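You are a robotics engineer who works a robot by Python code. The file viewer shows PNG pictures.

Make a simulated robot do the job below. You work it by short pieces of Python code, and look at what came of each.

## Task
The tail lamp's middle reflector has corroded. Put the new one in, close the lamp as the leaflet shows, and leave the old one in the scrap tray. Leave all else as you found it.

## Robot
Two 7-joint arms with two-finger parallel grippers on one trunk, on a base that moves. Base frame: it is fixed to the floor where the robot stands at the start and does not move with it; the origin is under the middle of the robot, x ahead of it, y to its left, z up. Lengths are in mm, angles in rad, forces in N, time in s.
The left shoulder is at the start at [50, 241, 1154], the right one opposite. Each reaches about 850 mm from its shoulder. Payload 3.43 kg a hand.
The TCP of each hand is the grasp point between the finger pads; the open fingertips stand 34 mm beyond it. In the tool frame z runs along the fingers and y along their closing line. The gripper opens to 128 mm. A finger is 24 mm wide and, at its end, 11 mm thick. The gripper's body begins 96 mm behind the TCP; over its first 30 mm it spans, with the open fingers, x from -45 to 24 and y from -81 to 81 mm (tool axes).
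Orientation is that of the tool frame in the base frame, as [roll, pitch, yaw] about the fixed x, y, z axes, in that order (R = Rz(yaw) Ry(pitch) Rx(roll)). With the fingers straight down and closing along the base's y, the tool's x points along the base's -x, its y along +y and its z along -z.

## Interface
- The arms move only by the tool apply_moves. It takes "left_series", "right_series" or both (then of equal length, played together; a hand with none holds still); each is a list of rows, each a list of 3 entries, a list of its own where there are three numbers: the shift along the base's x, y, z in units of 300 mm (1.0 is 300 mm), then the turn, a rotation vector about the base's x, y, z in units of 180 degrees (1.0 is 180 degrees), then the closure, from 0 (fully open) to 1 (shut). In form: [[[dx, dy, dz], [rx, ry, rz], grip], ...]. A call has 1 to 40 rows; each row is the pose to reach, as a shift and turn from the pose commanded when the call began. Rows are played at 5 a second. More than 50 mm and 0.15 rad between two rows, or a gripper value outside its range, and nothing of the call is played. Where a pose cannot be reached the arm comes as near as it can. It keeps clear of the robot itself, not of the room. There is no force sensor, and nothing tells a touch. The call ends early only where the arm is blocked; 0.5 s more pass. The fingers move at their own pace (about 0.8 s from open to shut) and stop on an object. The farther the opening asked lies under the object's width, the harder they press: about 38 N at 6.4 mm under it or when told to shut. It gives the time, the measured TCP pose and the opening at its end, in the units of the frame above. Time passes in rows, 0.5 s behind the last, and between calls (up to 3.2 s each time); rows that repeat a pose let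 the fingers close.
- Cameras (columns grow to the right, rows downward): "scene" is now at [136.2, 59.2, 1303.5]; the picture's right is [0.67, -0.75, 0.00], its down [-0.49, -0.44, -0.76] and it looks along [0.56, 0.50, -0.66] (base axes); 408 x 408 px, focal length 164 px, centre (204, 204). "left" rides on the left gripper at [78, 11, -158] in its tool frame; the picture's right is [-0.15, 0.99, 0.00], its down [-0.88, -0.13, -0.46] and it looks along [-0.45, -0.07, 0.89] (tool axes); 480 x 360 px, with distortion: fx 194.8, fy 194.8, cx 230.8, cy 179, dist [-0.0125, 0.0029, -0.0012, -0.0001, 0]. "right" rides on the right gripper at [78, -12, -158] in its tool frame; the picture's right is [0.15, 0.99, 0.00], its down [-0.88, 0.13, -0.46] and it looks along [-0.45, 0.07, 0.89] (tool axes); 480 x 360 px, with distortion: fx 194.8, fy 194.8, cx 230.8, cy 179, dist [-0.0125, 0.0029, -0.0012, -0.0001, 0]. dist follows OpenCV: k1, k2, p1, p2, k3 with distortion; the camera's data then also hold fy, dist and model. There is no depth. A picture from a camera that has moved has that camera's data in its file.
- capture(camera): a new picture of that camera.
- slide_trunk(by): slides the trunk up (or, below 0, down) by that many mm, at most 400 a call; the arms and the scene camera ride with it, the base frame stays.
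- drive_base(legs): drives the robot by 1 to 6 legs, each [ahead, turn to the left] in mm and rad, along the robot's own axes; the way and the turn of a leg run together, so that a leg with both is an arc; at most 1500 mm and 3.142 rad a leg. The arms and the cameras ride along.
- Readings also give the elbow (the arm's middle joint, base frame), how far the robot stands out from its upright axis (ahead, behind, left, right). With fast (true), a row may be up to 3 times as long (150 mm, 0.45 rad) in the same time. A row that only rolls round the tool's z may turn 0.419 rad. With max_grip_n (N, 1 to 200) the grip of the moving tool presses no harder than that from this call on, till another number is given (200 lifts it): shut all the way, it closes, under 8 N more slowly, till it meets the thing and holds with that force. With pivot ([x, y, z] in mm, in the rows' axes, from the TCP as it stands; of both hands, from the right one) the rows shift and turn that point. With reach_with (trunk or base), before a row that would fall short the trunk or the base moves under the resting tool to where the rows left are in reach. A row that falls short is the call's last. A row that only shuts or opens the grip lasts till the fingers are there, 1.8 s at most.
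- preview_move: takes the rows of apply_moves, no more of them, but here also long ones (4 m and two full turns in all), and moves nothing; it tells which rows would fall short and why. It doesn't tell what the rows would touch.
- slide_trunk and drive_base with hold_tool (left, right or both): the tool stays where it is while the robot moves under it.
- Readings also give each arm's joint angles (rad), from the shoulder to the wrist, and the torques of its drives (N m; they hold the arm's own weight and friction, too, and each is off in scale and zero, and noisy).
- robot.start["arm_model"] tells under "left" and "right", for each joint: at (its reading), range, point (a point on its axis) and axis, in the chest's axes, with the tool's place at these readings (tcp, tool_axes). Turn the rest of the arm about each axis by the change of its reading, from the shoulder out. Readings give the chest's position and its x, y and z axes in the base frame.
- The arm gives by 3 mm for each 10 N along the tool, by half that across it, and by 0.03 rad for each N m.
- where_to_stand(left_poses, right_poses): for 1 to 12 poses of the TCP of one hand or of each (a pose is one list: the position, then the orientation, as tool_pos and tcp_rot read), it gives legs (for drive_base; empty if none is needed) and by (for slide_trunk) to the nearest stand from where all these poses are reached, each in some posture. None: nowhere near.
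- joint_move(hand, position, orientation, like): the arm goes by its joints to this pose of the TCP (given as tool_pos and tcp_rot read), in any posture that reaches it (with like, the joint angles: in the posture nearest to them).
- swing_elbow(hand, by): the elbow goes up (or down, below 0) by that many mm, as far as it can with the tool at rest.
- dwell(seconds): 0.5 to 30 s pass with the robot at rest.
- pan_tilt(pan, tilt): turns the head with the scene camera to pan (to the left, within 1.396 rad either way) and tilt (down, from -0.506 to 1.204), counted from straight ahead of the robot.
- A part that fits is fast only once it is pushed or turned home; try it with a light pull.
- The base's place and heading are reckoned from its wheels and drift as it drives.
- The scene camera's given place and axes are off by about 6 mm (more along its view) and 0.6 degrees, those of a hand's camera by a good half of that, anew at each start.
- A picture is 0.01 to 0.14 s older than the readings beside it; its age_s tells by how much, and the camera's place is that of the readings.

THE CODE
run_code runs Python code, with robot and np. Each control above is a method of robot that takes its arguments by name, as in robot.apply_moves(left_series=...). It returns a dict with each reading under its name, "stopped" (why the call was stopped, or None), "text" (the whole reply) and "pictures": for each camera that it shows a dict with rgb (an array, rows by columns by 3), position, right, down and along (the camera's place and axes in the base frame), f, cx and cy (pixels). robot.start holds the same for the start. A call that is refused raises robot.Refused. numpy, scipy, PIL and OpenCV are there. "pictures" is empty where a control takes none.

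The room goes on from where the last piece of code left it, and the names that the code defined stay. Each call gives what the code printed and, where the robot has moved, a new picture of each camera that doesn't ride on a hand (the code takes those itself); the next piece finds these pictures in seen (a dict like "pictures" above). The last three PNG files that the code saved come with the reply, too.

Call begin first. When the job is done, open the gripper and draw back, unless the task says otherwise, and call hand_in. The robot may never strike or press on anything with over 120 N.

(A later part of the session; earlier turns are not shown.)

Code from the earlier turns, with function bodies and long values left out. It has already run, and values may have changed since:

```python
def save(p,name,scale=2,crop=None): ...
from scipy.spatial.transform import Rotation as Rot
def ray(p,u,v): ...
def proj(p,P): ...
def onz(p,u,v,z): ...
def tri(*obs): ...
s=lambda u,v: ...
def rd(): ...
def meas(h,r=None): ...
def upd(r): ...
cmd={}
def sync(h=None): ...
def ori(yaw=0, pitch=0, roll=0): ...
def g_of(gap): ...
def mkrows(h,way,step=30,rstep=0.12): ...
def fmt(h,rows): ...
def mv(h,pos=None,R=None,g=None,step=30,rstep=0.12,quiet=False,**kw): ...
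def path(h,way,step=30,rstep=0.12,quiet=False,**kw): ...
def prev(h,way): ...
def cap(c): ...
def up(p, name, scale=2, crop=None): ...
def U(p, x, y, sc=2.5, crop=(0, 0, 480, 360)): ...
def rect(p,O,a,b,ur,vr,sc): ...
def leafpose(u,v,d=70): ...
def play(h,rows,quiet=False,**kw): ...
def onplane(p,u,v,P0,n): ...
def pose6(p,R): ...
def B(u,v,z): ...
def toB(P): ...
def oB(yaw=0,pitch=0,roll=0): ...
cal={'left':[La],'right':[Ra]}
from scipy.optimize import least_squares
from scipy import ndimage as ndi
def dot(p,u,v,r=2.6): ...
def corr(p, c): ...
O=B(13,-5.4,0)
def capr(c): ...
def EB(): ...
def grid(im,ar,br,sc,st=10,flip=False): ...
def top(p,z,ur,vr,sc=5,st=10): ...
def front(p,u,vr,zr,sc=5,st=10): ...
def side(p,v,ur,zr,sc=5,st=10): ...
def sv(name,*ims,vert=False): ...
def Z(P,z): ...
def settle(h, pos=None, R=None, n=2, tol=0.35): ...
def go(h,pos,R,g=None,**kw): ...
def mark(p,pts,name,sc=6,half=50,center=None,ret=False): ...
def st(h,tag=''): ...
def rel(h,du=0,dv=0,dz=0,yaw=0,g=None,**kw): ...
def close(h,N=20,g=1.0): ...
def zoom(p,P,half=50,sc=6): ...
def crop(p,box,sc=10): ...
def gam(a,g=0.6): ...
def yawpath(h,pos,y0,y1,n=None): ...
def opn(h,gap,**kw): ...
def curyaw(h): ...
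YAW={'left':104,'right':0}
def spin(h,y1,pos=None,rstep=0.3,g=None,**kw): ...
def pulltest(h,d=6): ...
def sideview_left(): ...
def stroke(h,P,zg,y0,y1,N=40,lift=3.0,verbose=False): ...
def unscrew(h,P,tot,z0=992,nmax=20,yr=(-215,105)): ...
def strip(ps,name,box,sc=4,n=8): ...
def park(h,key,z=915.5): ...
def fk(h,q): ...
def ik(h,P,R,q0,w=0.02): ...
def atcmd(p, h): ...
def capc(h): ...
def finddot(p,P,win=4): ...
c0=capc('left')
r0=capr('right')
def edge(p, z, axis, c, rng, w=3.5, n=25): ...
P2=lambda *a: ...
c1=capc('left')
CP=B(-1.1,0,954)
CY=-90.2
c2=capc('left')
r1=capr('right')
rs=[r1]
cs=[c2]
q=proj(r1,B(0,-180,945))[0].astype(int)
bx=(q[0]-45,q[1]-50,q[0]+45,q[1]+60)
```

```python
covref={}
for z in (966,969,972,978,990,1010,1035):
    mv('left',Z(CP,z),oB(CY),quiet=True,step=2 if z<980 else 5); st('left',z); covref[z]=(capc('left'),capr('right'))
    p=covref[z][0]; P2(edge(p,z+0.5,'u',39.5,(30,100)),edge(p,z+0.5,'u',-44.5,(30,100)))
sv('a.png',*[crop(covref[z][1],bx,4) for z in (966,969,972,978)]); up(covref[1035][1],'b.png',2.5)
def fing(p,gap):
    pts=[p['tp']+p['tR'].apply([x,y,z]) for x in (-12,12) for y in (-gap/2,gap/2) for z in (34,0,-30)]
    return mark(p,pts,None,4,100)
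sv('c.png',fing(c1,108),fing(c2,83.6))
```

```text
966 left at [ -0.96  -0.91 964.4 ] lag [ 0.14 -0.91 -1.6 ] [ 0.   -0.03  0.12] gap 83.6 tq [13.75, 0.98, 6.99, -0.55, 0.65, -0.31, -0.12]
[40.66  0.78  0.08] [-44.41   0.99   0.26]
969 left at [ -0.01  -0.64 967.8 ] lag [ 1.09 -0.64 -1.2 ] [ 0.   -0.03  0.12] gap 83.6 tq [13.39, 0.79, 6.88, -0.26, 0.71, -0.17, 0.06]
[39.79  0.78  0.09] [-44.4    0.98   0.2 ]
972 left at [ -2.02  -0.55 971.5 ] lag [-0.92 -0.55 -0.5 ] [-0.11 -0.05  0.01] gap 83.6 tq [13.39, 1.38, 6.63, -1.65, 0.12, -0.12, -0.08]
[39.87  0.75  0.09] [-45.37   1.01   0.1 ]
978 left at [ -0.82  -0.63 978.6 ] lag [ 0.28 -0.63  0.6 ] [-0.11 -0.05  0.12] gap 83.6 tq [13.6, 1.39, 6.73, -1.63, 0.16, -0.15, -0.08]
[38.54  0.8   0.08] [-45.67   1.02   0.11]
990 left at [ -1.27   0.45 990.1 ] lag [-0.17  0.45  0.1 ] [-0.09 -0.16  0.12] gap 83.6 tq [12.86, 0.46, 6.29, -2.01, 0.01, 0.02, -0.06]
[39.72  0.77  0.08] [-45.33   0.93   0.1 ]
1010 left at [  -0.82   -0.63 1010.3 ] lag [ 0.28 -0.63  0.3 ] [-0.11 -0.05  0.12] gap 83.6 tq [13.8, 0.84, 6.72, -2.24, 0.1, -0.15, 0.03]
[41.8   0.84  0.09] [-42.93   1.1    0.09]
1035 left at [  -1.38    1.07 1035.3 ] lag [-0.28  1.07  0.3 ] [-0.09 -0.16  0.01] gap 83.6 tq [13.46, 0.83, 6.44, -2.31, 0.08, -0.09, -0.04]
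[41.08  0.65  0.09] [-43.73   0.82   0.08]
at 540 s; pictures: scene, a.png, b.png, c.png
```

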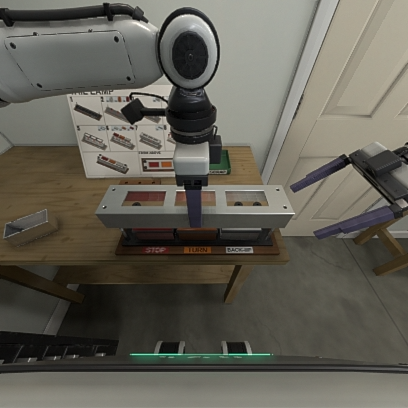

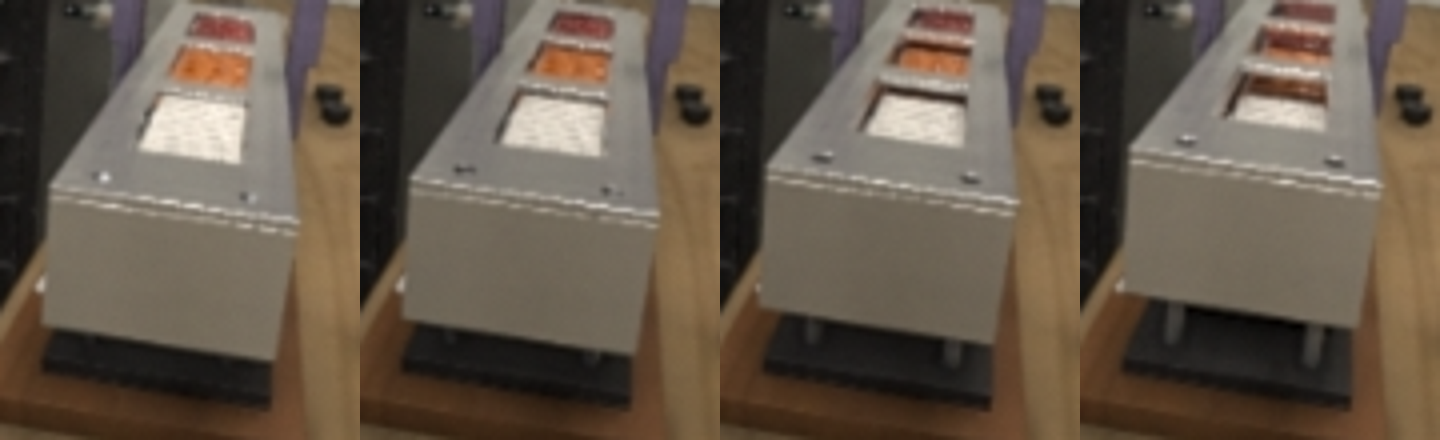

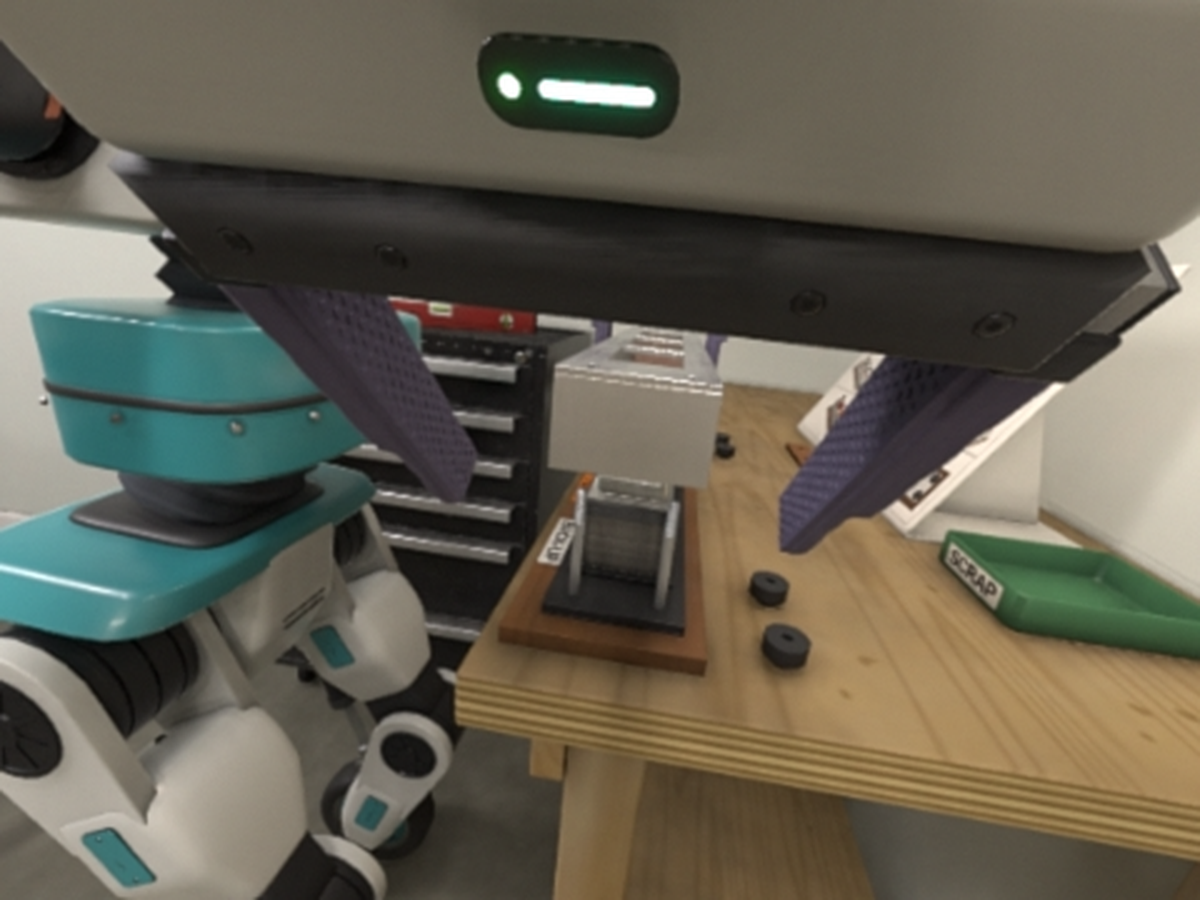

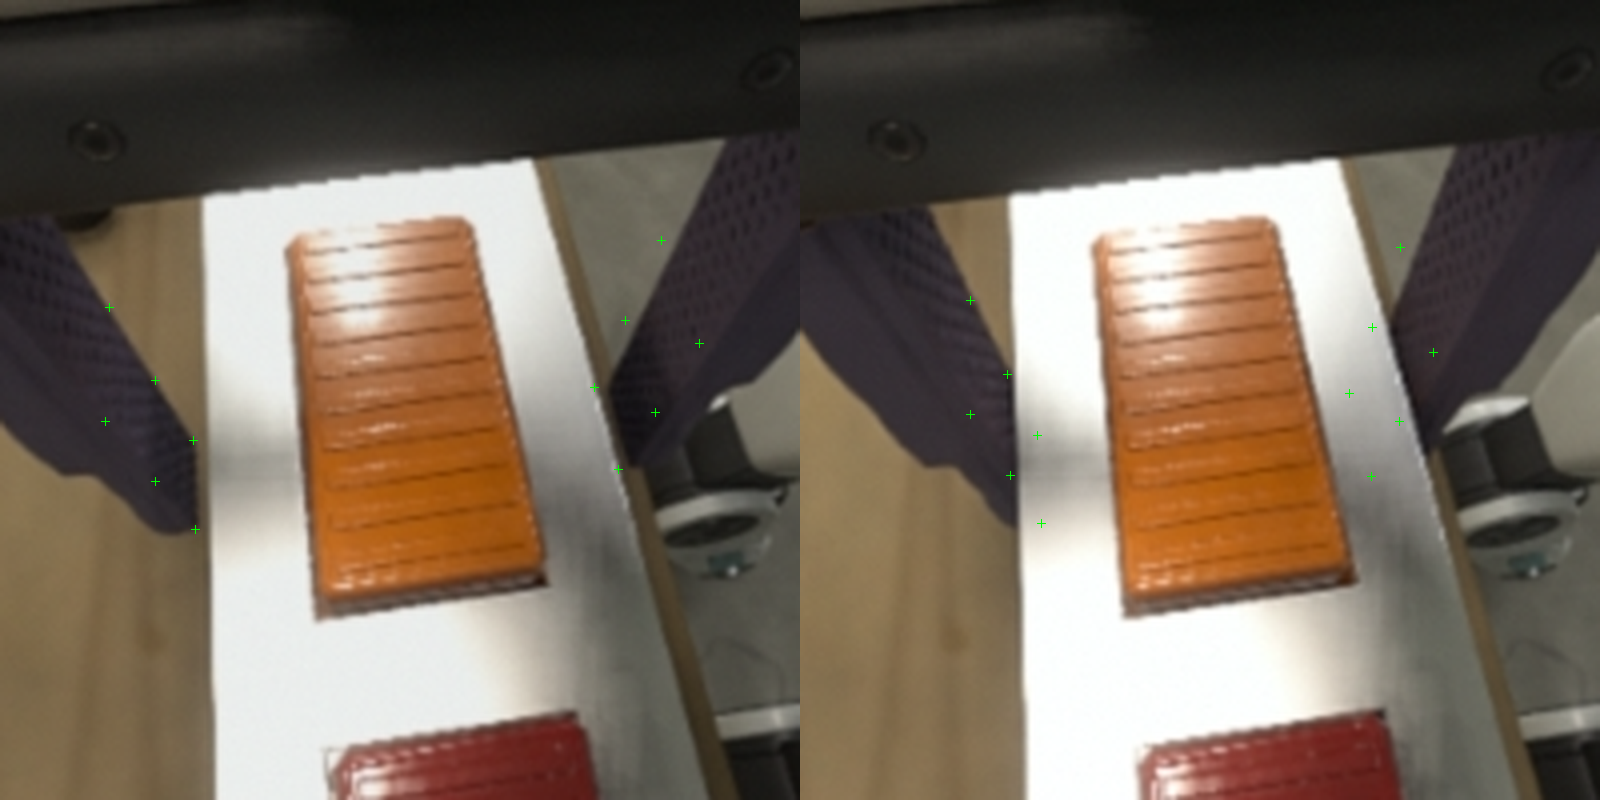

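```python
CPK=B(138,510,0)
prev('left',[(B(60,250,1045),oB(CY)),(Z(CPK,1045),oB(CY)),(Z(CPK,933),oB(CY))])
path('left',[(Z(CP,1045),oB(CY)),(B(60,250,1045),oB(CY)),(Z(CPK,1045),oB(CY))],step=20,quiet=True)
mv('left',Z(CPK,960),oB(CY),quiet=True,step=12); st('left'); up(capr('left'),'a.png',2)
for h in ('left','right'):
    T=[];Rs=[]
    for p in cal[h]:
        raw=corr(p,np.zeros(6))
        M=np.stack([p['right'],p['down'],p['along']],1)
        T.append(p['tR'].inv().apply(p['position']-p['tp'])); Rs.append((p['tR'].inv()*Rot.from_matrix(M)))
    T=np.array(T); Rm=Rot.concatenate(Rs).mean()
    P2(h,T.mean(0),T.std(0),np.degrees(np.array([(r_*Rm.inv()).as_rotvec() for r_ in Rs])).std(0))
    print(np.round(T,1))
```

```text
every row is in reach
 left at [138.03 509.77 959.4 ] lag [ 0.03 -0.23 -0.6 ] [ 0.17  0.06 -0.05] gap 83.6 tq [13.54, -0.95, 5.41, -0.19, -0.02, 0.05, 0.02]
left [  76.42   11.54 -154.14] [1.2  1.08 0.94] [0.1  0.07 0.07]
[[  77.4   11.1 -152.3]
 [  75.9   12.9 -154.9]
 [  76.     9.9 -155. ]
 [  76.5    9.8 -154.5]
 [  73.8   10.1 -155.1]
 [  75.9   10.5 -155.5]
 [  77.6   11.6 -153.6]
 [  74.7   13.2 -152.6]
 [  75.4   12.1 -154.2]
 [  76.9   12.8 -154.9]
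 [  76.9   12.3 -153.6]
 [  78.4   11.8 -154.6]
 [  76.9   11.9 -153.7]
 [  77.6   11.5 -153.3]]
right [  74.94  -10.42 -155.78] [0.79 0.98 0.65] [0.1  0.07 0.07]
[[  75.8  -10.7 -156.3]
 [  74.9  -12.  -155.3]
 [  74.7  -10.5 -157. ]
 [  73.9  -11.9 -155.5]
 [  75.3  -11.8 -155.4]
 [  75.7  -10.6 -155.8]
 [  74.9  -10.9 -156.6]
 [  75.    -9.7 -155.6]
 [  76.5   -9.3 -156.4]
 [  75.3   -8.7 -156.6]
 [  74.9   -9.7 -154.5]
 [  73.8  -10.8 -155.4]
 [  73.5  -10.  -155.3]
 [  75.1   -9.4 -155.3]]
at 548 s; pictures: scene, a.png
```

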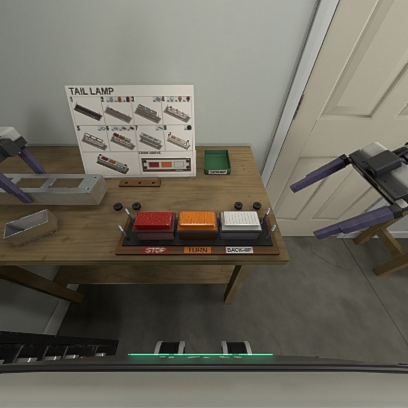

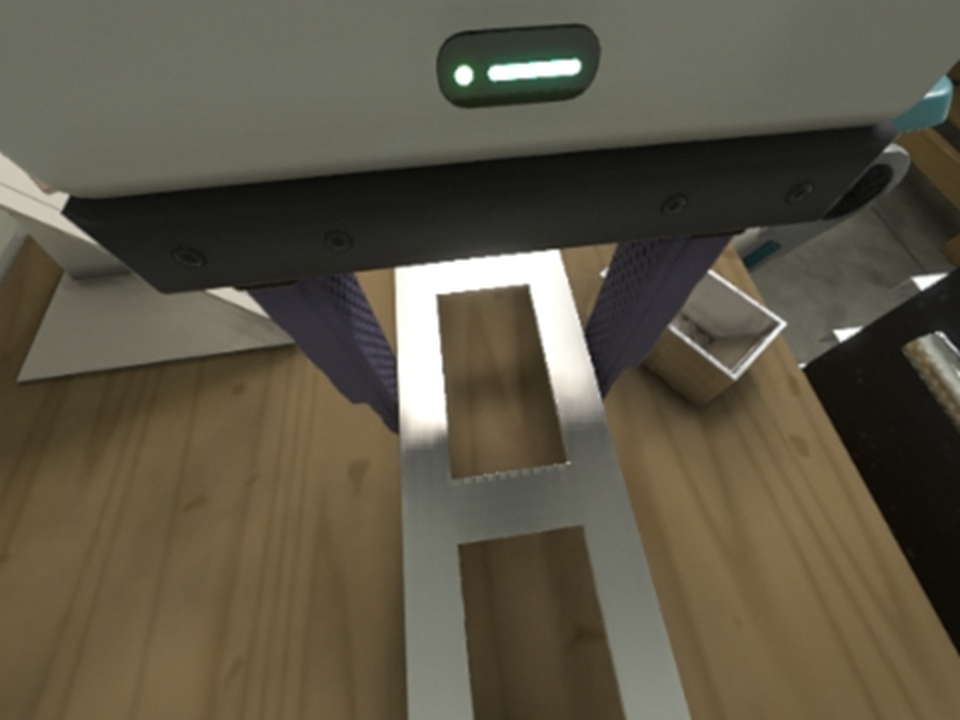

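```python
HE={}
for h in ('left','right'):
    T=np.array([p['tR'].inv().apply(p['position']-p['tp']) for p in cal[h]]).mean(0)
    Rm=Rot.concatenate([p['tR'].inv()*Rot.from_matrix(np.stack([p['right'],p['down'],p['along']],1)) for p in cal[h]]).mean()
    HE[h]=(T,Rm)
def place(p,P,R):
    h=p['cam']; q=dict(p); q['tp'],q['tR']=np.array(P,float),R
    q['position']=P+R.apply(HE[h][0]); q['right'],q['down'],q['along']=(R*HE[h][1]).as_matrix().T; return q
def capc(h):
    p=capr(h); p['mp'],p['mR']=p['tp'],p['tR']; return place(p,*cmd[h])
for z in (940,937,935,933.5,932):
    mv('left',Z(CPK,z),oB(CY),quiet=True,step=4); st('left',z)
cpk=capc('left')
P2(edge(cpk,934.5,'u',138+41,(540,610)),edge(cpk,934.5,'u',138-43.5,(540,610)))
```

```text
940 left at [138.04 511.18 939.7 ] lag [ 0.04  1.18 -0.3 ] [ 0.17  0.06 -0.05] gap 83.6 tq [13.76, -0.5, 5.5, -0.02, 0.05, 0.01, 0.0]
937 left at [138.64 509.78 935.7 ] lag [ 0.64 -0.22 -1.3 ] [ 0.17  0.06 -0.05] gap 83.6 tq [13.43, -0.75, 5.51, -0.63, 0.04, 0.05, -0.06]
935 left at [138.81 510.26 934.7 ] lag [ 0.81  0.26 -0.3 ] [ 0.17  0.06 -0.05] gap 83.6 tq [13.56, -1.21, 5.49, -0.55, 0.06, 0.01, -0.06]
933.5 left at [138.24 509.84 932.1 ] lag [ 0.24 -0.16 -1.4 ] [ 0.17  0.06 -0.05] gap 83.6 tq [13.35, -1.21, 5.44, -0.65, 0.05, 0.02, -0.04]
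932 left at [139.18 510.   932.7 ] lag [1.18 0.   0.7 ] [-0.11 -0.05  0.12] gap 83.6 tq [12.61, -1.36, 5.13, -0.59, -0.11, 0.02, -0.02]
[181.41   0.6    0.03] [97.35  0.51  0.03]
at 552 s; pictures: scene
```

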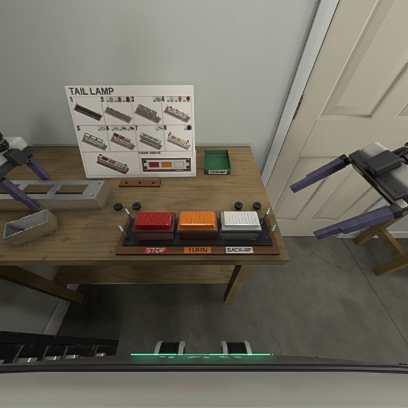

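```python
mv('left',Z(CPK,931.5),oB(CY),quiet=True); st('left'); cpk=capc('left'); opn('left',108); cpk2=capc('left')
P2(edge(cpk,934,'u',138+43,(540,610)),edge(cpk,934,'u',138-41,(540,610)))
P2(edge(cpk2,934,'u',138+43,(540,610)),edge(cpk2,934,'u',138-41,(540,610)))
for z in covref:
    p=place(covref[z][0],Z(CP,z),oB(CY)); P2(z,edge(p,z+0.5,'u',42,(30,100)),edge(p,z+0.5,'u',-42,(30,100)))
p=place(c1,B(-1.2,0,954),oB(CY)); P2('c1',edge(p,954.5,'u',42,(30,100)),edge(p,954.5,'u',-42,(30,100)))
p=place(c2,CP,oB(CY)); P2('c2',edge(p,954.5,'u',42,(30,100)),edge(p,954.5,'u',-42,(30,100)))
mv('left',Z(CPK,1040),oB(CY),quiet=True,step=15); mv('left',B(0,0,1040),oB(CY),quiet=True)
mv('left',B(-1,0,1005),oB(CY),quiet=True,step=12); l1=capc('left'); st('left')
sv('a.png',top(l1,948,(-70,70),(-80,130),6))
spin('left',0,B(-1,0,1030)); mv('left',B(0,0,1005),oB(0,35),quiet=True); l2=capc('left'); up(l2,'b.png',2.5)
sv('c.png',front(l2,-27,(-90,90),(885,975),8))
```

```text
left at [139.12 509.61 932.7 ] lag [ 1.12 -0.39  1.2 ] [-0.11 -0.05  0.06] gap 83.6 tq [11.22, -0.34, 4.37, -0.05, 0.11, -0.05, -0.07]
[181.42   0.65   0.03] [97.55  0.85  0.03]
[181.83   0.59   0.02] [97.26  0.78  0.03]
966 [42.6   0.7   0.09] [-42.44   0.88   0.27]
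969 [42.59  0.7   0.09] [-42.27   0.91   0.21]
972 [42.61  0.71  0.09] [-42.27   0.96   0.1 ]
978 [42.58  0.69  0.08] [-42.27   0.95   0.11]
990 [42.58  0.71  0.09] [-42.25   0.87   0.09]
1010 [42.59  0.73  0.09] [-42.26   0.87   0.09]
1035 [42.59  0.68  0.09] [-42.27   0.92   0.09]
c1 [44.44  0.57  0.1 ] [-40.65   0.96   0.06]
c2 [42.6   0.71  0.09] [-42.22   1.06   0.05]
 left at [  -1.4    -1.15 1003.1 ] lag [-0.4  -1.15 -1.9 ] [-0.02 -0.27  0.01] gap 107.7 tq [12.16, 0.73, 5.7, -1.45, 0.04, -0.02, 0.0]
at 565 s; pictures: scene, a.png, b.png, c.png
```

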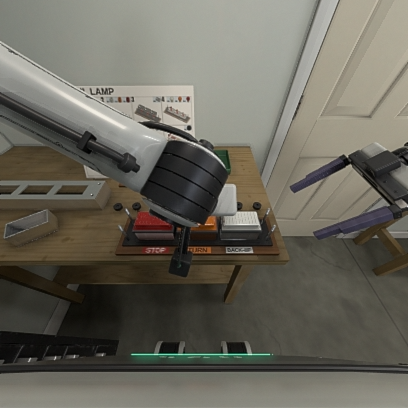

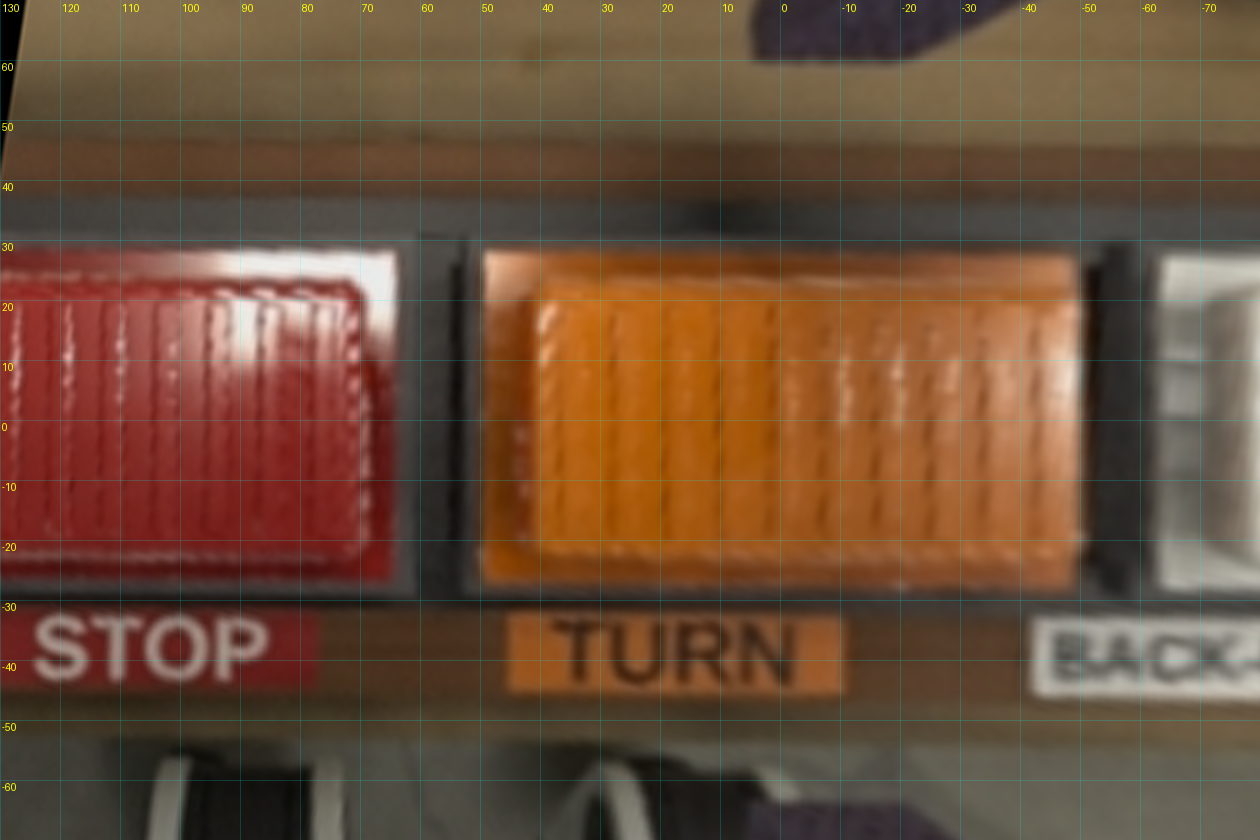

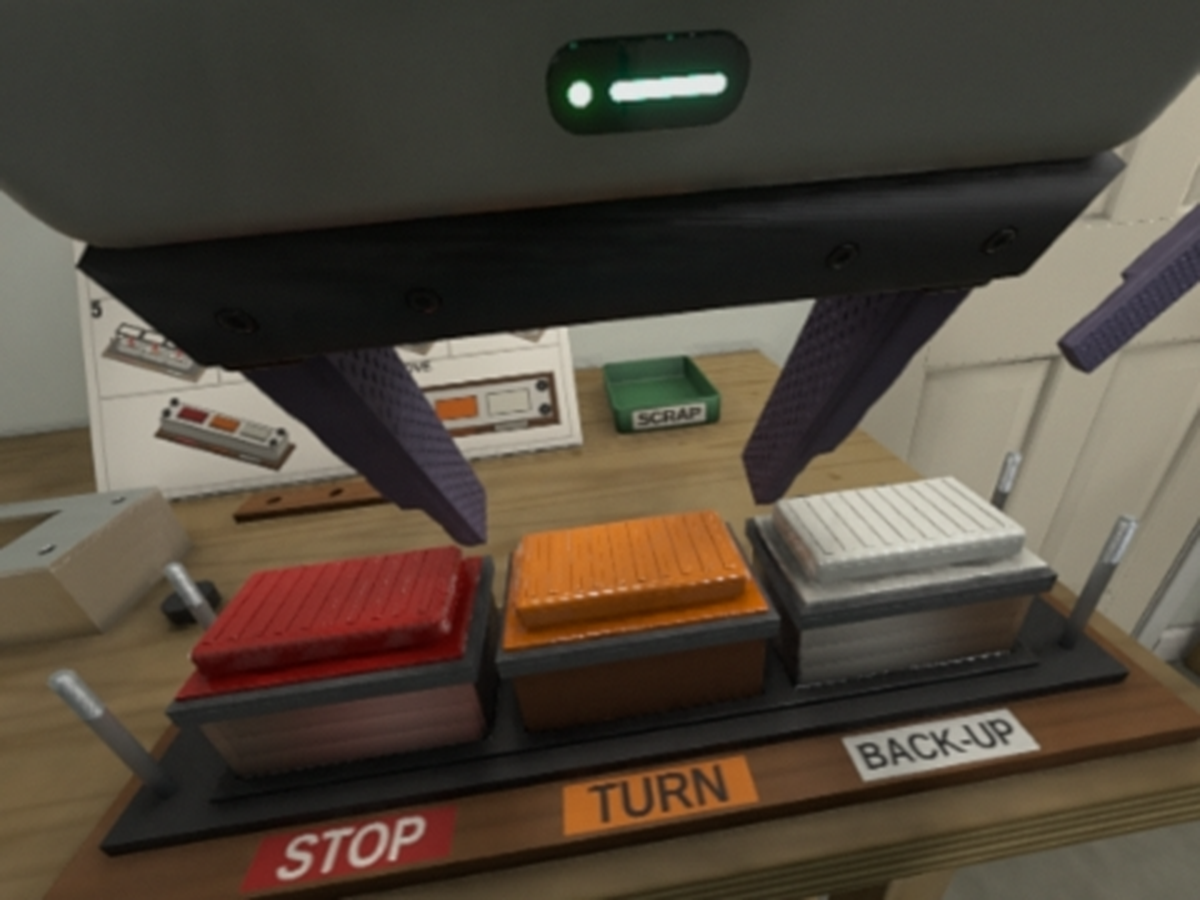

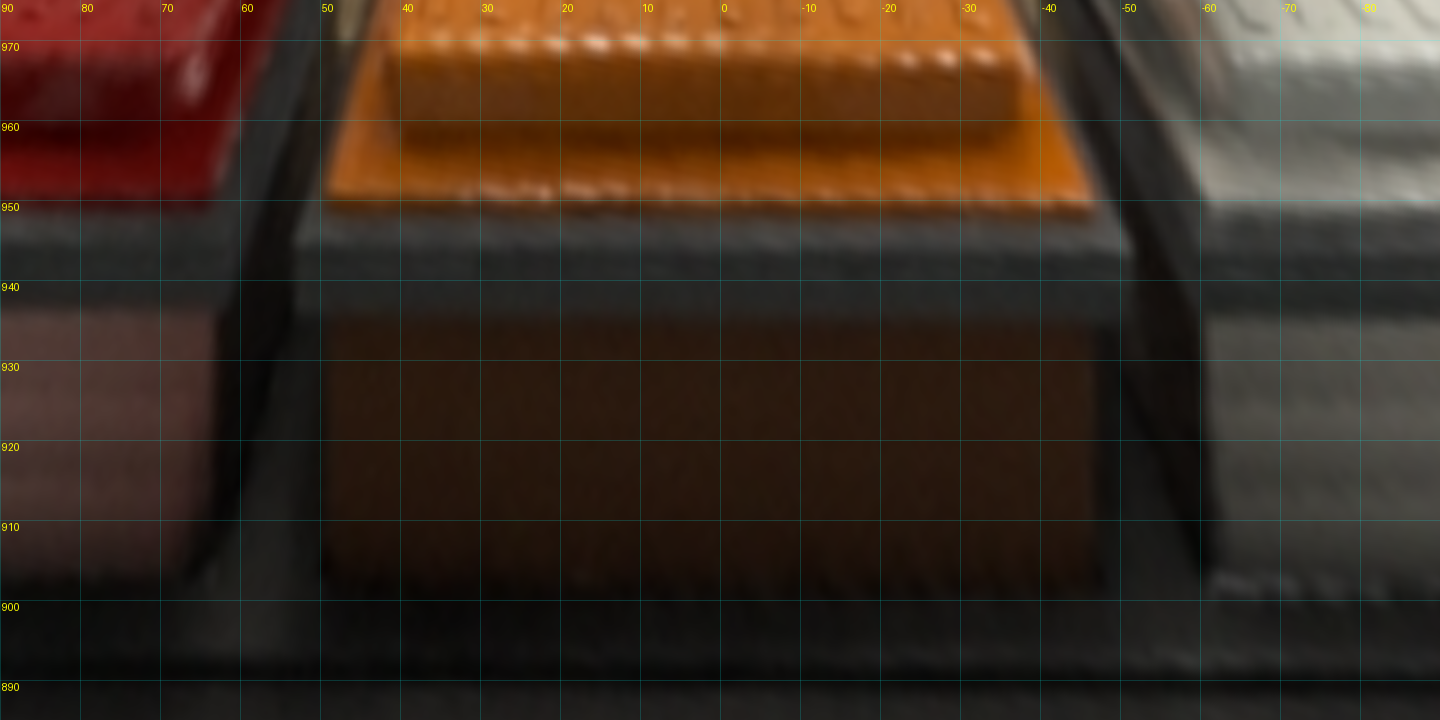

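```python
HE0=dict(HE)
def tweak(h,dyaw,dy,dx=0):
    D=Rot.from_euler('z',dyaw,degrees=True); T,Rm=HE0[h]; HE[h]=(D.apply(T)+[dx,dy,0],D*Rm)
tweak('left',-0.6,-0.36)
p=place(covref[1010][0],Z(CP,1010),oB(CY)); P2(edge(p,1010.5,'u',41.5,(30,100)),edge(p,1010.5,'u',-43,(30,100)))
p=place(c1,B(-1.2,0,954),oB(CY)); P2('c1',edge(p,954.5,'u',42,(-45,100)),edge(p,954.5,'u',-42,(-45,100)))
mv('left',B(0.5,0,1030),oB(0),quiet=True); spin('left',-90.1,g=g_of(60))
mv('left',B(0.5,0,1005),None,quiet=True,step=10); l1=capc('left'); st('left')
def rectfit(p,z,cu,cv,hu,hv,w=2.5,fr=0.7):
    a=edge(p,z,'u',cu+hu,(cv-hv*fr,cv+hv*fr),w); b=edge(p,z,'u',cu-hu,(cv-hv*fr,cv+hv*fr),w)
    c=edge(p,z,'v',cv+hv,(cu-hu*fr,cu+hu*fr),w); d=edge(p,z,'v',cv-hv,(cu-hu*fr,cu+hu*fr),w)
    P2('u',a,b,'v',c,d,'\n   centre',np.array([(a[0]+b[0])/2,(c[0]+d[0])/2]),'size',np.array([a[0]-b[0],c[0]-d[0]]),'yaw %.2f'%(-(a[1]+b[1])/2))
    return (a[0]+b[0])/2,(c[0]+d[0])/2,-(a[1]+b[1])/2
rectfit(l1,951,0,0.5,27,48.5)
sv('a.png',top(l1,951,(-45,45),(-70,70),9))
```

```text
[41.54  0.13  0.1 ] [-43.29   0.29   0.09]
c1 [43.38  0.02  0.07] [-41.84   0.23   0.07]
 left at [  -0.54    0.55 1004.3 ] lag [-1.04  0.55 -0.7 ] [-0.09  0.2   0.08] gap 60.5 tq [12.25, 1.14, 5.83, -1.43, 0.07, -0.04, -0.02]
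u [27.84  0.04  0.12] [-26.75  -0.45   0.12] v [48.85 -0.04  0.05] [-49.12   0.33   0.08] 
   centre [ 0.55 -0.14] size [54.59 97.97] yaw 0.21
at 570 s; pictures: scene, a.png
```

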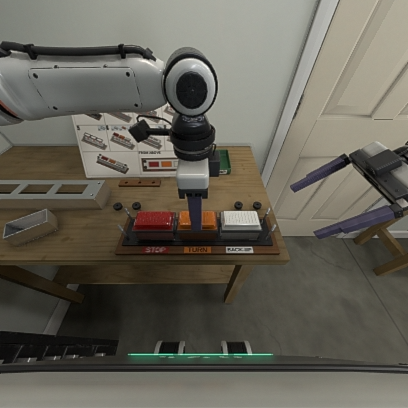

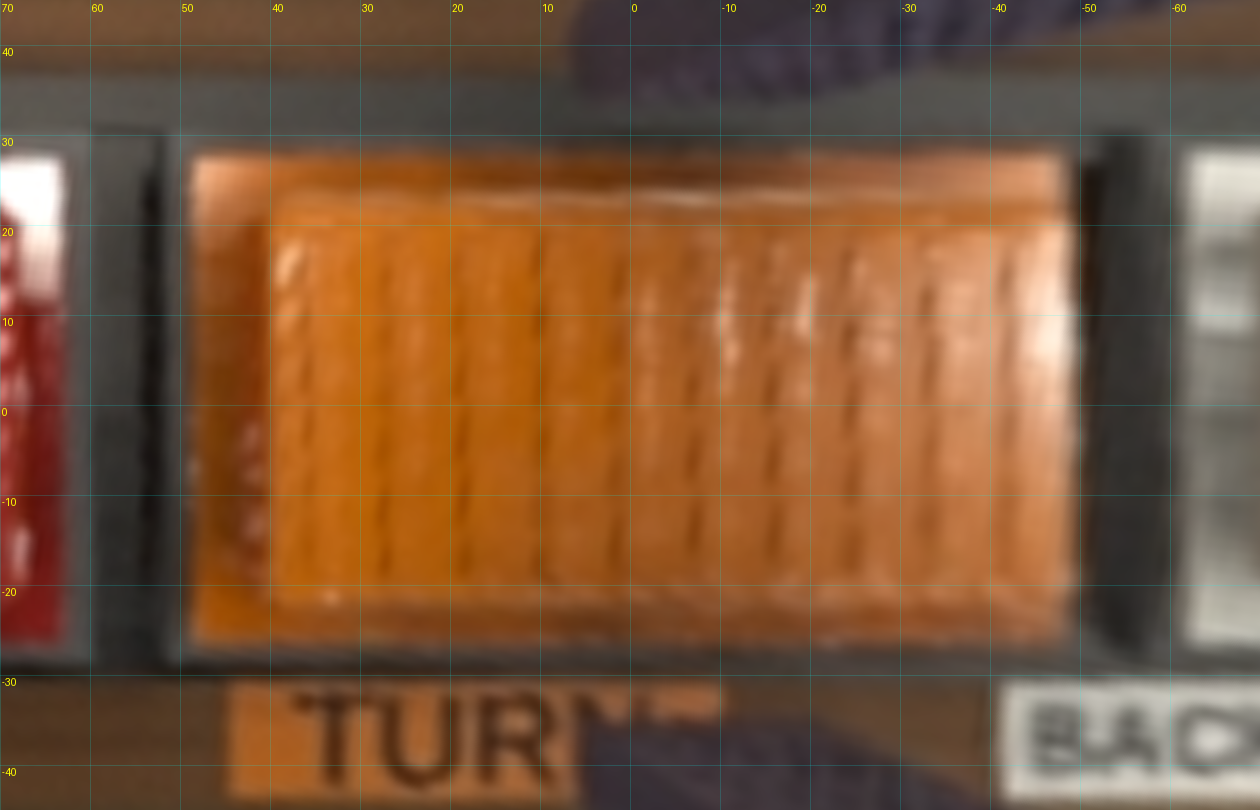

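```python
RV=(B(-70,-140,1010),oB(55,50))
prev('right',[RV])
path('right',[(B(-30,-260,1030),oB(75,45)),RV],quiet=True)
MP=B(0.55,0,0); MY=-90.0
mv('left',Z(MP,987.5),oB(MY),quiet=True,step=5); YAW['left']=MY; st('left'); la=capc('left'); ra=capr('right')
close('left',20); st('left','closed'); lb=capc('left'); rb=capr('right')
rel('left',dz=3,step=1); st('left'); rel('left',dz=3,step=1); st('left'); lc=capc('left'); rc=capr('right')
sv('a.png',*[zoom(p,B(0,0,945),50,5) for p in (ra,rb,rc)]); sv('b.png',*[zoom(p,B(0,0,955),70,4) for p in (la,lb,lc)])
```

```text
right hand would fall short: row 4 (row 4: joint 4 at its end (1 is at the shoulder); short by 34.0 mm and 0.122 rad; the last pose is in reach with the trunk moved by -150.0 mm; with reach_with the robot looks for a place from which the rows are in reach)
clock: 572.1
left_tool_pos: [495.7, 337.7, 1004.3]
left_tcp_rot: [-3.138, 0.001, 1.717]
left_finger_gap: 60.5
left_joint angles: [1.84, 0.29, -1.611, 1.744, 1.834, -1.562, -0.115]
left_joint torques: [12.59, 1.08, 5.77, -1.45, 0.08, -0.05, -0.04]
left_elbow: [399.4, 622.5, 1237.7]
right_tool_pos: [468.3, 150.5, 1018.6]
right_tcp_rot: [-3.138, 0.846, -1.917]
right_finger_gap: 127.4
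right_joint angles: [1.895, 1.587, -1.812, 2.513, 1.798, -0.791, -0.222]
right_joint torques: [3.02, -2.35, 5.81, -0.67, 0.22, 0.89, -0.01]
right_elbow: [243.5, -268.5, 1157.3]
right hand out of reach, approached as far as the arm can: row 7 (row 7: joint 4 at its end (1 is at the shoulder); short by 18.0 mm and 0.052 rad)
right joints allow a turn about the tool's z of: [3.142, -2.793]
trunk travel left (down, up): [-331.0, 70.0]
robot x, y, heading: [106.0, 268.0, 0.139]
stands out: [463.0, 280.0, 361.0, 613.0]
chest position: [104.2, 268.8, 1157.4]
chest axes: [[0.9906, 0.1366, 0.0002], [-0.1366, 0.9906, 0.0001], [-0.0001, -0.0001, 1.0]]
head pan, tilt: [0.002, 0.848]
Traceback (most recent call last):
  File "code47", line 4, in <module>
    path('right',[(B(-30,-260,1030),oB(75,45)),RV],quiet=True)
    ~~~~^^^^^^^^^^^^^^^^^^^^^^^^^^^^^^^^^^^^^^^^^^^^^^^^^^^^^^
  File "code4", line 50, in path
    return play(h,mkrows(h,way,step,rstep),quiet,**kw)
  File "code8", line 11, in play
    print(r['text']); sync(h); raise RuntimeError('move did not finish: '+str(p-ch[-1][0]))
                               ^^^^^^^^^^^^^^^^^^^^^^^^^^^^^^^^^^^^^^^^^^^^^^^^^^^^^^^^^^^^
RuntimeError: move did not finish: [ 20.5 -38.2   8.6]
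at 572 s; pictures: scene
```

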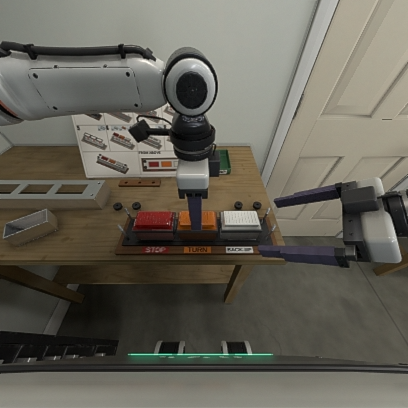

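```python
def reach(h,way):
    rows=mkrows(h,way,60,0.2); r=robot.preview_move(**{h+'_series':fmt(h,rows)})
    ok='every row is in reach' in r['text']
    if not ok: print(r['text'])
    return ok
RV=(B(-35,-175,1015),oB(68,48))
if reach('right',[RV]): mv('right',*RV,quiet=True)
st('right')
MP=B(0.55,0,0); MY=-90.0
mv('left',Z(MP,1000),oB(MY),quiet=True,step=5); l1=capc('left'); rectfit(l1,951,0,0.5,27,48.5)
mv('left',Z(MP,987.5),oB(MY),quiet=True,step=5); YAW['left']=MY; st('left'); la=capc('left'); ra=capr('right')
close('left',20); st('left','closed'); lb=capc('left'); rb=capr('right')
rel('left',dz=3,step=1); st('left'); rel('left',dz=3,step=1); st('left'); lc=capc('left'); rc=capr('right')
sv('a.png',*[zoom(p,B(0,0,945),50,5) for p in (ra,rb,rc)]); sv('b.png',*[zoom(p,B(0,0,955),70,4) for p in (la,lb,lc)])
```

```text
right at [ -35.47 -175.03 1014.4 ] lag [-0.47 -0.03 -0.6 ] [-0.15  0.06  0.38] gap 127.4 tq [5.36, -2.11, 7.23, 0.2, 0.2, 0.66, 0.03]
u [27.98  0.08  0.42] [-26.48  -0.24   0.21] v [48.85 -0.13  0.04] [-49.27   0.75   0.13] 
   centre [ 0.75 -0.21] size [54.46 98.12] yaw 0.08
 left at [ -0.65  -0.85 988.  ] lag [-1.2  -0.85  0.5 ] [-0.09  0.2  -0.02] gap 60.5 tq [12.39, 0.46, 5.8, -1.13, 0.07, -0.04, -0.01]
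closed left at [ -0.85  -0.82 987.9 ] lag [-1.4  -0.82  0.4 ] [-0.09  0.2  -0.02] gap 43.4 tq [12.68, 0.74, 5.97, -1.49, 0.1, -0.09, -0.03]
 left at [ -0.    -1.25 988.8 ] lag [-0.55 -1.25 -1.7 ] [-0.09  0.2  -0.02] gap 43.4 tq [13.03, 1.16, 6.0, -1.65, 0.14, -0.14, -0.06]
 left at [ -0.1   -0.53 993.1 ] lag [-0.65 -0.53 -0.4 ] [-0.1   0.31 -0.02] gap 43.4 tq [12.5, 0.42, 6.03, -1.65, 0.11, -0.11, -0.06]
at 578 s; pictures: scene, a.png, b.png
```

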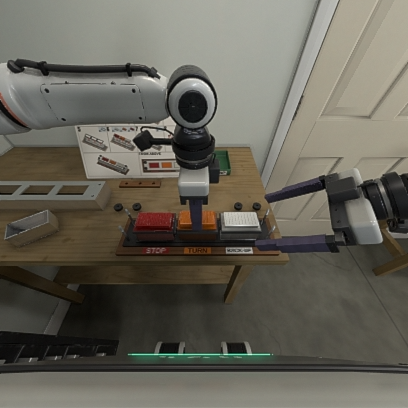

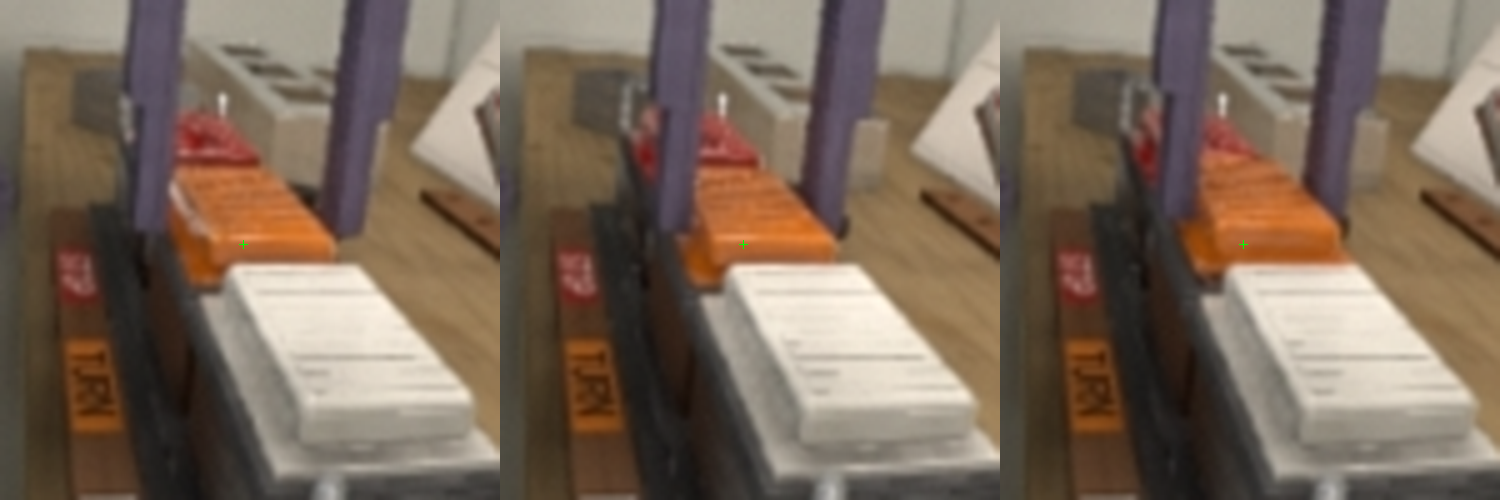

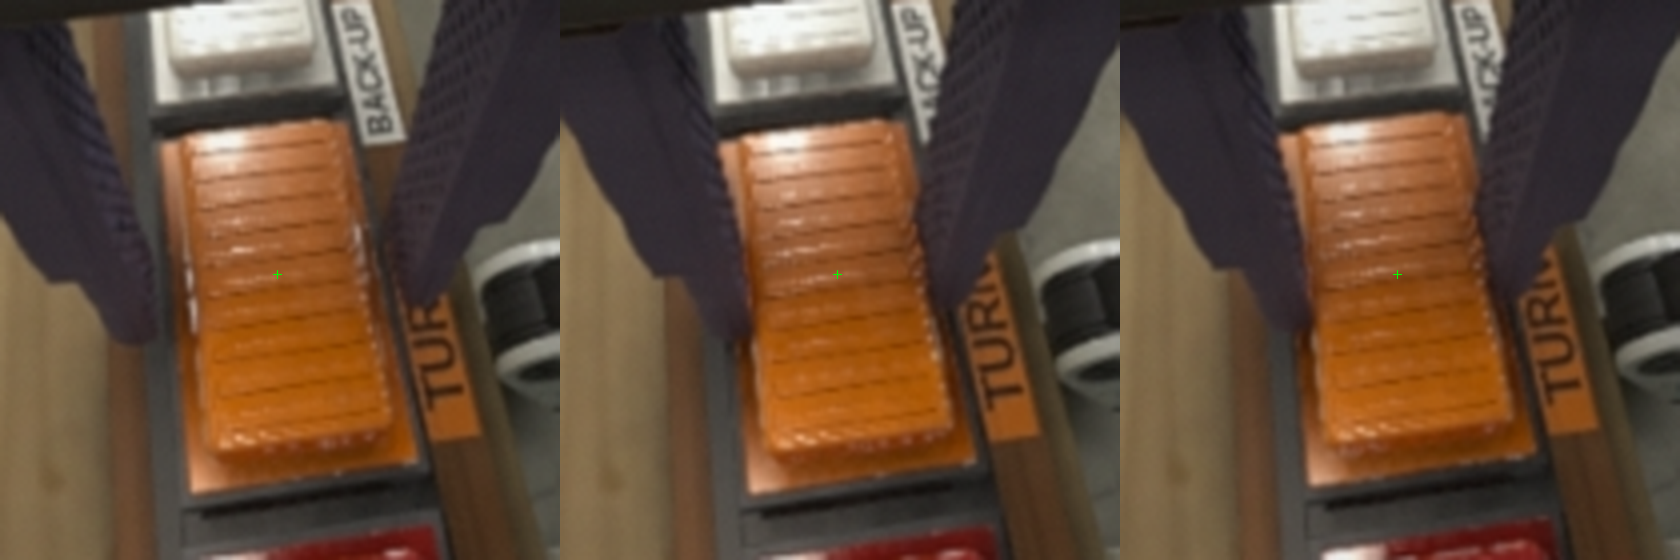

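```python
mv('left',Z(MP,1005),oB(MY),quiet=True,step=3); st('left'); ra=capr('right')
mv('left',Z(MP,1045),oB(MY),quiet=True,step=10); rb=capr('right'); ld=capc('left')
sv('a.png',*[zoom(p,B(0,0,975),50,6) for p in (ra,rb)])
LPK=B(135,70,0)
mv('left',Z(LPK,1045),oB(MY),quiet=True,step=20); rc=capr('right'); sv('b.png',zoom(rc,B(0,0,945),50,8))
mv('left',Z(LPK,935),oB(MY),quiet=True,step=15); st('left'); up(capr('left'),'c.png',2)
```

```text
left at [   1.42   -0.55 1004.7 ] lag [ 0.87 -0.55 -0.3 ] [-0.09  0.2  -0.02] gap 43.4 tq [12.98, 0.4, 5.96, -1.75, 0.11, -0.11, -0.05]
 left at [134.42  70.48 936.3 ] lag [-0.58  0.48  1.3 ] [-0.26 -0.19 -0.08] gap 43.4 tq [14.94, 0.19, 5.75, -0.81, 0.0, 0.0, -0.03]
at 584 s; pictures: scene, a.png, b.png, c.png
```

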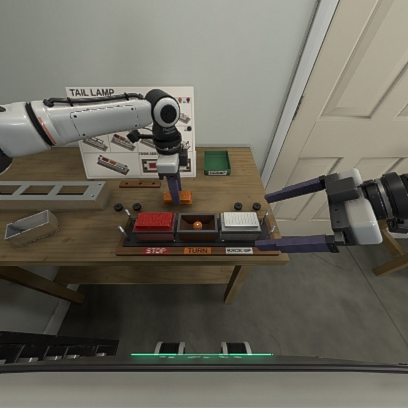

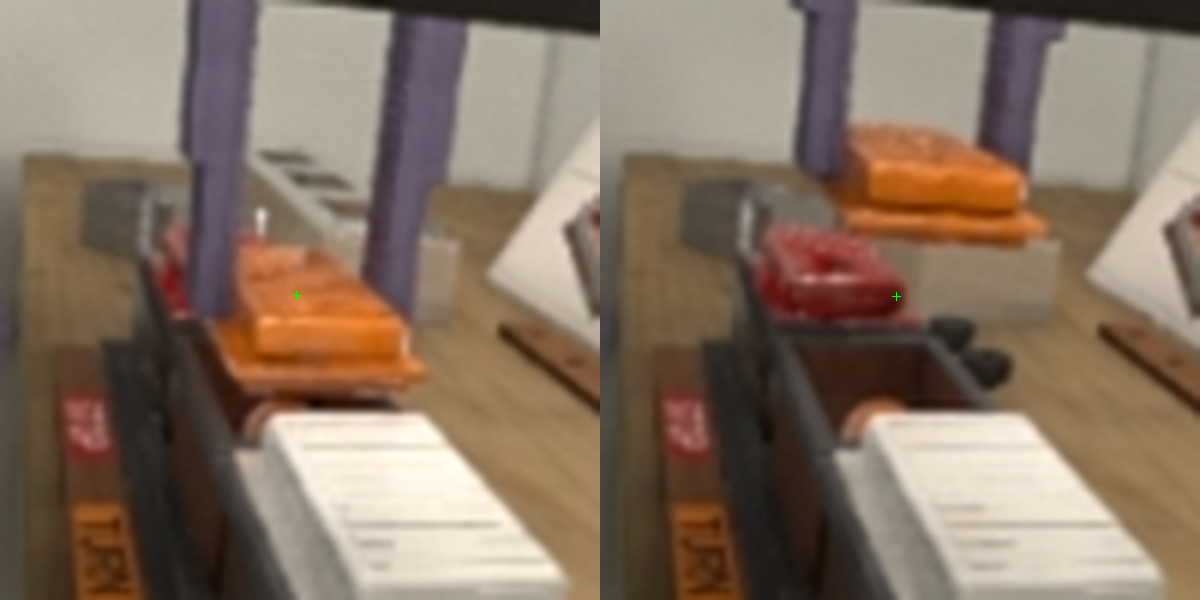

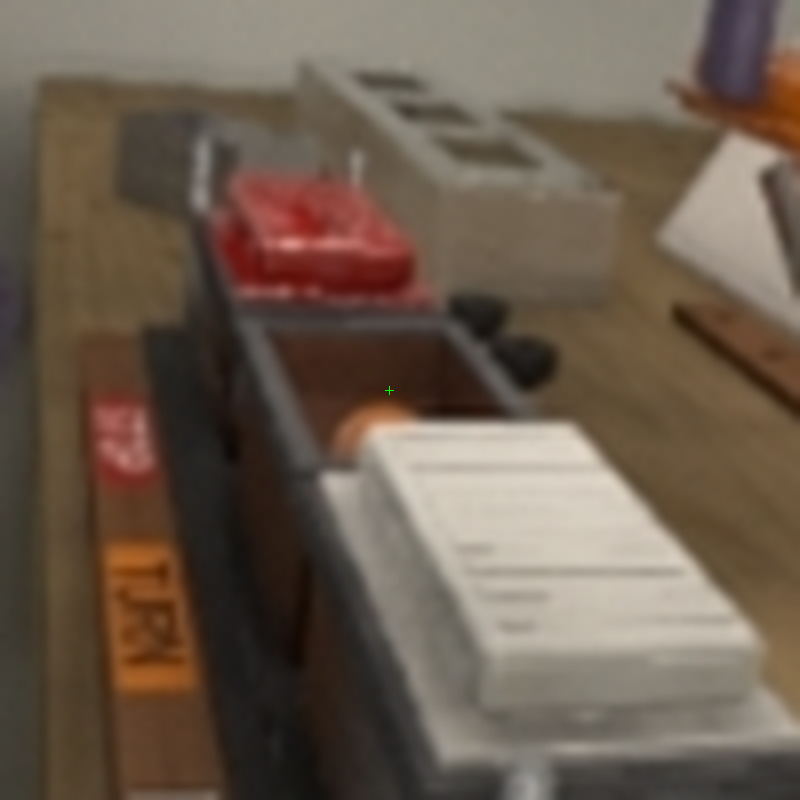

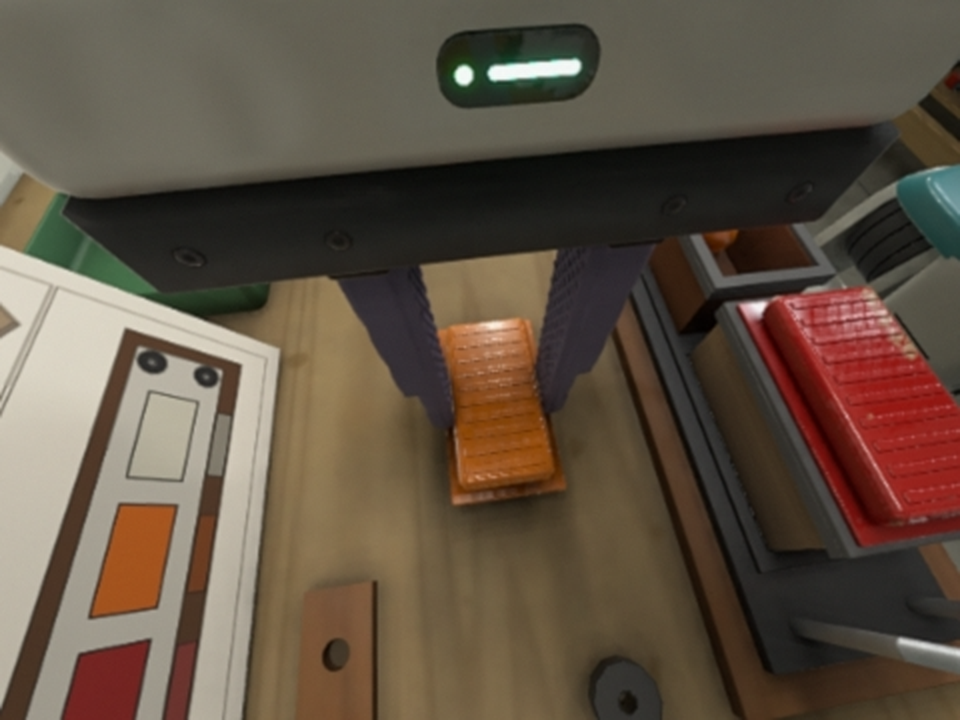

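```python
def Jz(h):
    q=np.array(rd()[h+'_joint angles']); p0=fk(h,q)[0]; r0=fk(h,q)[1]; J=np.zeros((6,7))
    for i in range(7):
        d=q.copy(); d[i]+=1e-4; p,r_,_=fk(h,d); J[:3,i]=(p-p0)/1e-4/1000; J[3:,i]=(r_*r0.inv()).as_rotvec()/1e-4
    return J
TSD=np.array([.3,.4,.25,.35,.08,.08,.04])
def tq(h): return np.array(rd()[h+'_joint torques'])
def wrench(h,t0):
    # force that the tool exerts, relative to torque t0, in bench axes (and the moment about the TCP)
    J=Jz(h); A=J.T/TSD[:,None]; lam=np.diag([1e-3]*3+[1.5]*3)
    w=np.linalg.solve(A.T@A+lam@lam,A.T@((tq(h)-t0)/TSD))
    return np.r_[toB(w[:3]+O),toB(w[3:]+O)]
def down(h,P,R,z0,z1,dz=1.0,Fmax=5,quiet=False):
    mv(h,Z(P,z0+dz),R,quiet=True,step=4); ts=[tq(h)]; mv(h,Z(P,z0),R,quiet=True); ts.append(tq(h)); t0=np.mean(ts,0)
    z=z0
    while z>z1+1e-6:
        z=max(z1,z-dz); mv(h,Z(P,z),R,quiet=True); w=wrench(h,t0); m=toB(meas(h)[0])
        if not quiet: P2('z %.1f'%z,m,'lag %.1f'%(m[2]-z),'F',w[:3].round(1),'M',w[3:])
        if -w[2]>Fmax: return z,True
    return z,False
print(down('left',LPK,oB(MY),928,919.5,1.0,4))
```

```text
z 927.0 [132.95  68.78 927.4 ] lag 0.4 F [ 1.6 -1.   0. ] M [0.27 0.34 0.02]
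z 926.0 [134.66  70.75 926.2 ] lag 0.2 F [ 0.5  0.2 -0. ] M [-0.05  0.11 -0.02]
z 925.0 [134.66  70.75 926.2 ] lag 1.2 F [0.1 0.4 0.5] M [-0.08  0.1  -0.02]
z 924.0 [133.85  70.06 924.6 ] lag 0.6 F [ 0.4  0.6 -0.1] M [-0.11  0.18 -0.07]
z 923.0 [134.88  69.5  923.4 ] lag 0.4 F [ 0.5 -0.9 -2.2] M [ 0.05  0.18 -0.01]
z 922.0 [134.87  69.4  923.4 ] lag 1.4 F [ 1.7 -1.2 -4.9] M [ 0.06  0.4  -0.07]
(922.0, True)
at 588 s; pictures: scene
```

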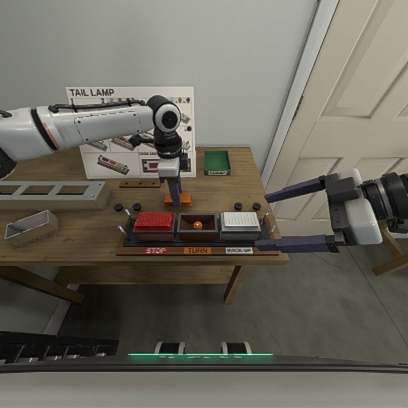

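```python
LZ=923.2
mv('left',Z(LPK,LZ),oB(MY),quiet=True); lk1=capc('left'); opn('left',60); lk2=capc('left')
mv('left',Z(LPK,1020),oB(MY),quiet=True,step=15); mv('left',Z(MP,1020),oB(MY),g_of(80),quiet=True); mv('left',Z(MP,995),oB(MY),quiet=True,step=8); g1=capc('left')
mv('left',B(0.5,-60,1000),oB(MY),quiet=True); g2=capc('left')
sv('a.png',top(g1,949,(-45,45),(-70,70),8),top(g2,949,(-45,45),(-70,70),8),vert=True)
sv('b.png',zoom(lk1,Z(LPK,890),60,4),zoom(lk2,Z(LPK,890),60,4))
mv('left',Z(MP,1030),None,quiet=True); spin('left',0,g=g_of(110)); mv('left',B(0,0,1005),oB(0,15),quiet=True); g3=capc('left'); sv('c.png',zoom(g3,B(0,0,935),70,8)); mv('left',Z(MP,1030),oB(0),quiet=True)
```

```text
at 600 s; pictures: scene, a.png, b.png, c.png
```

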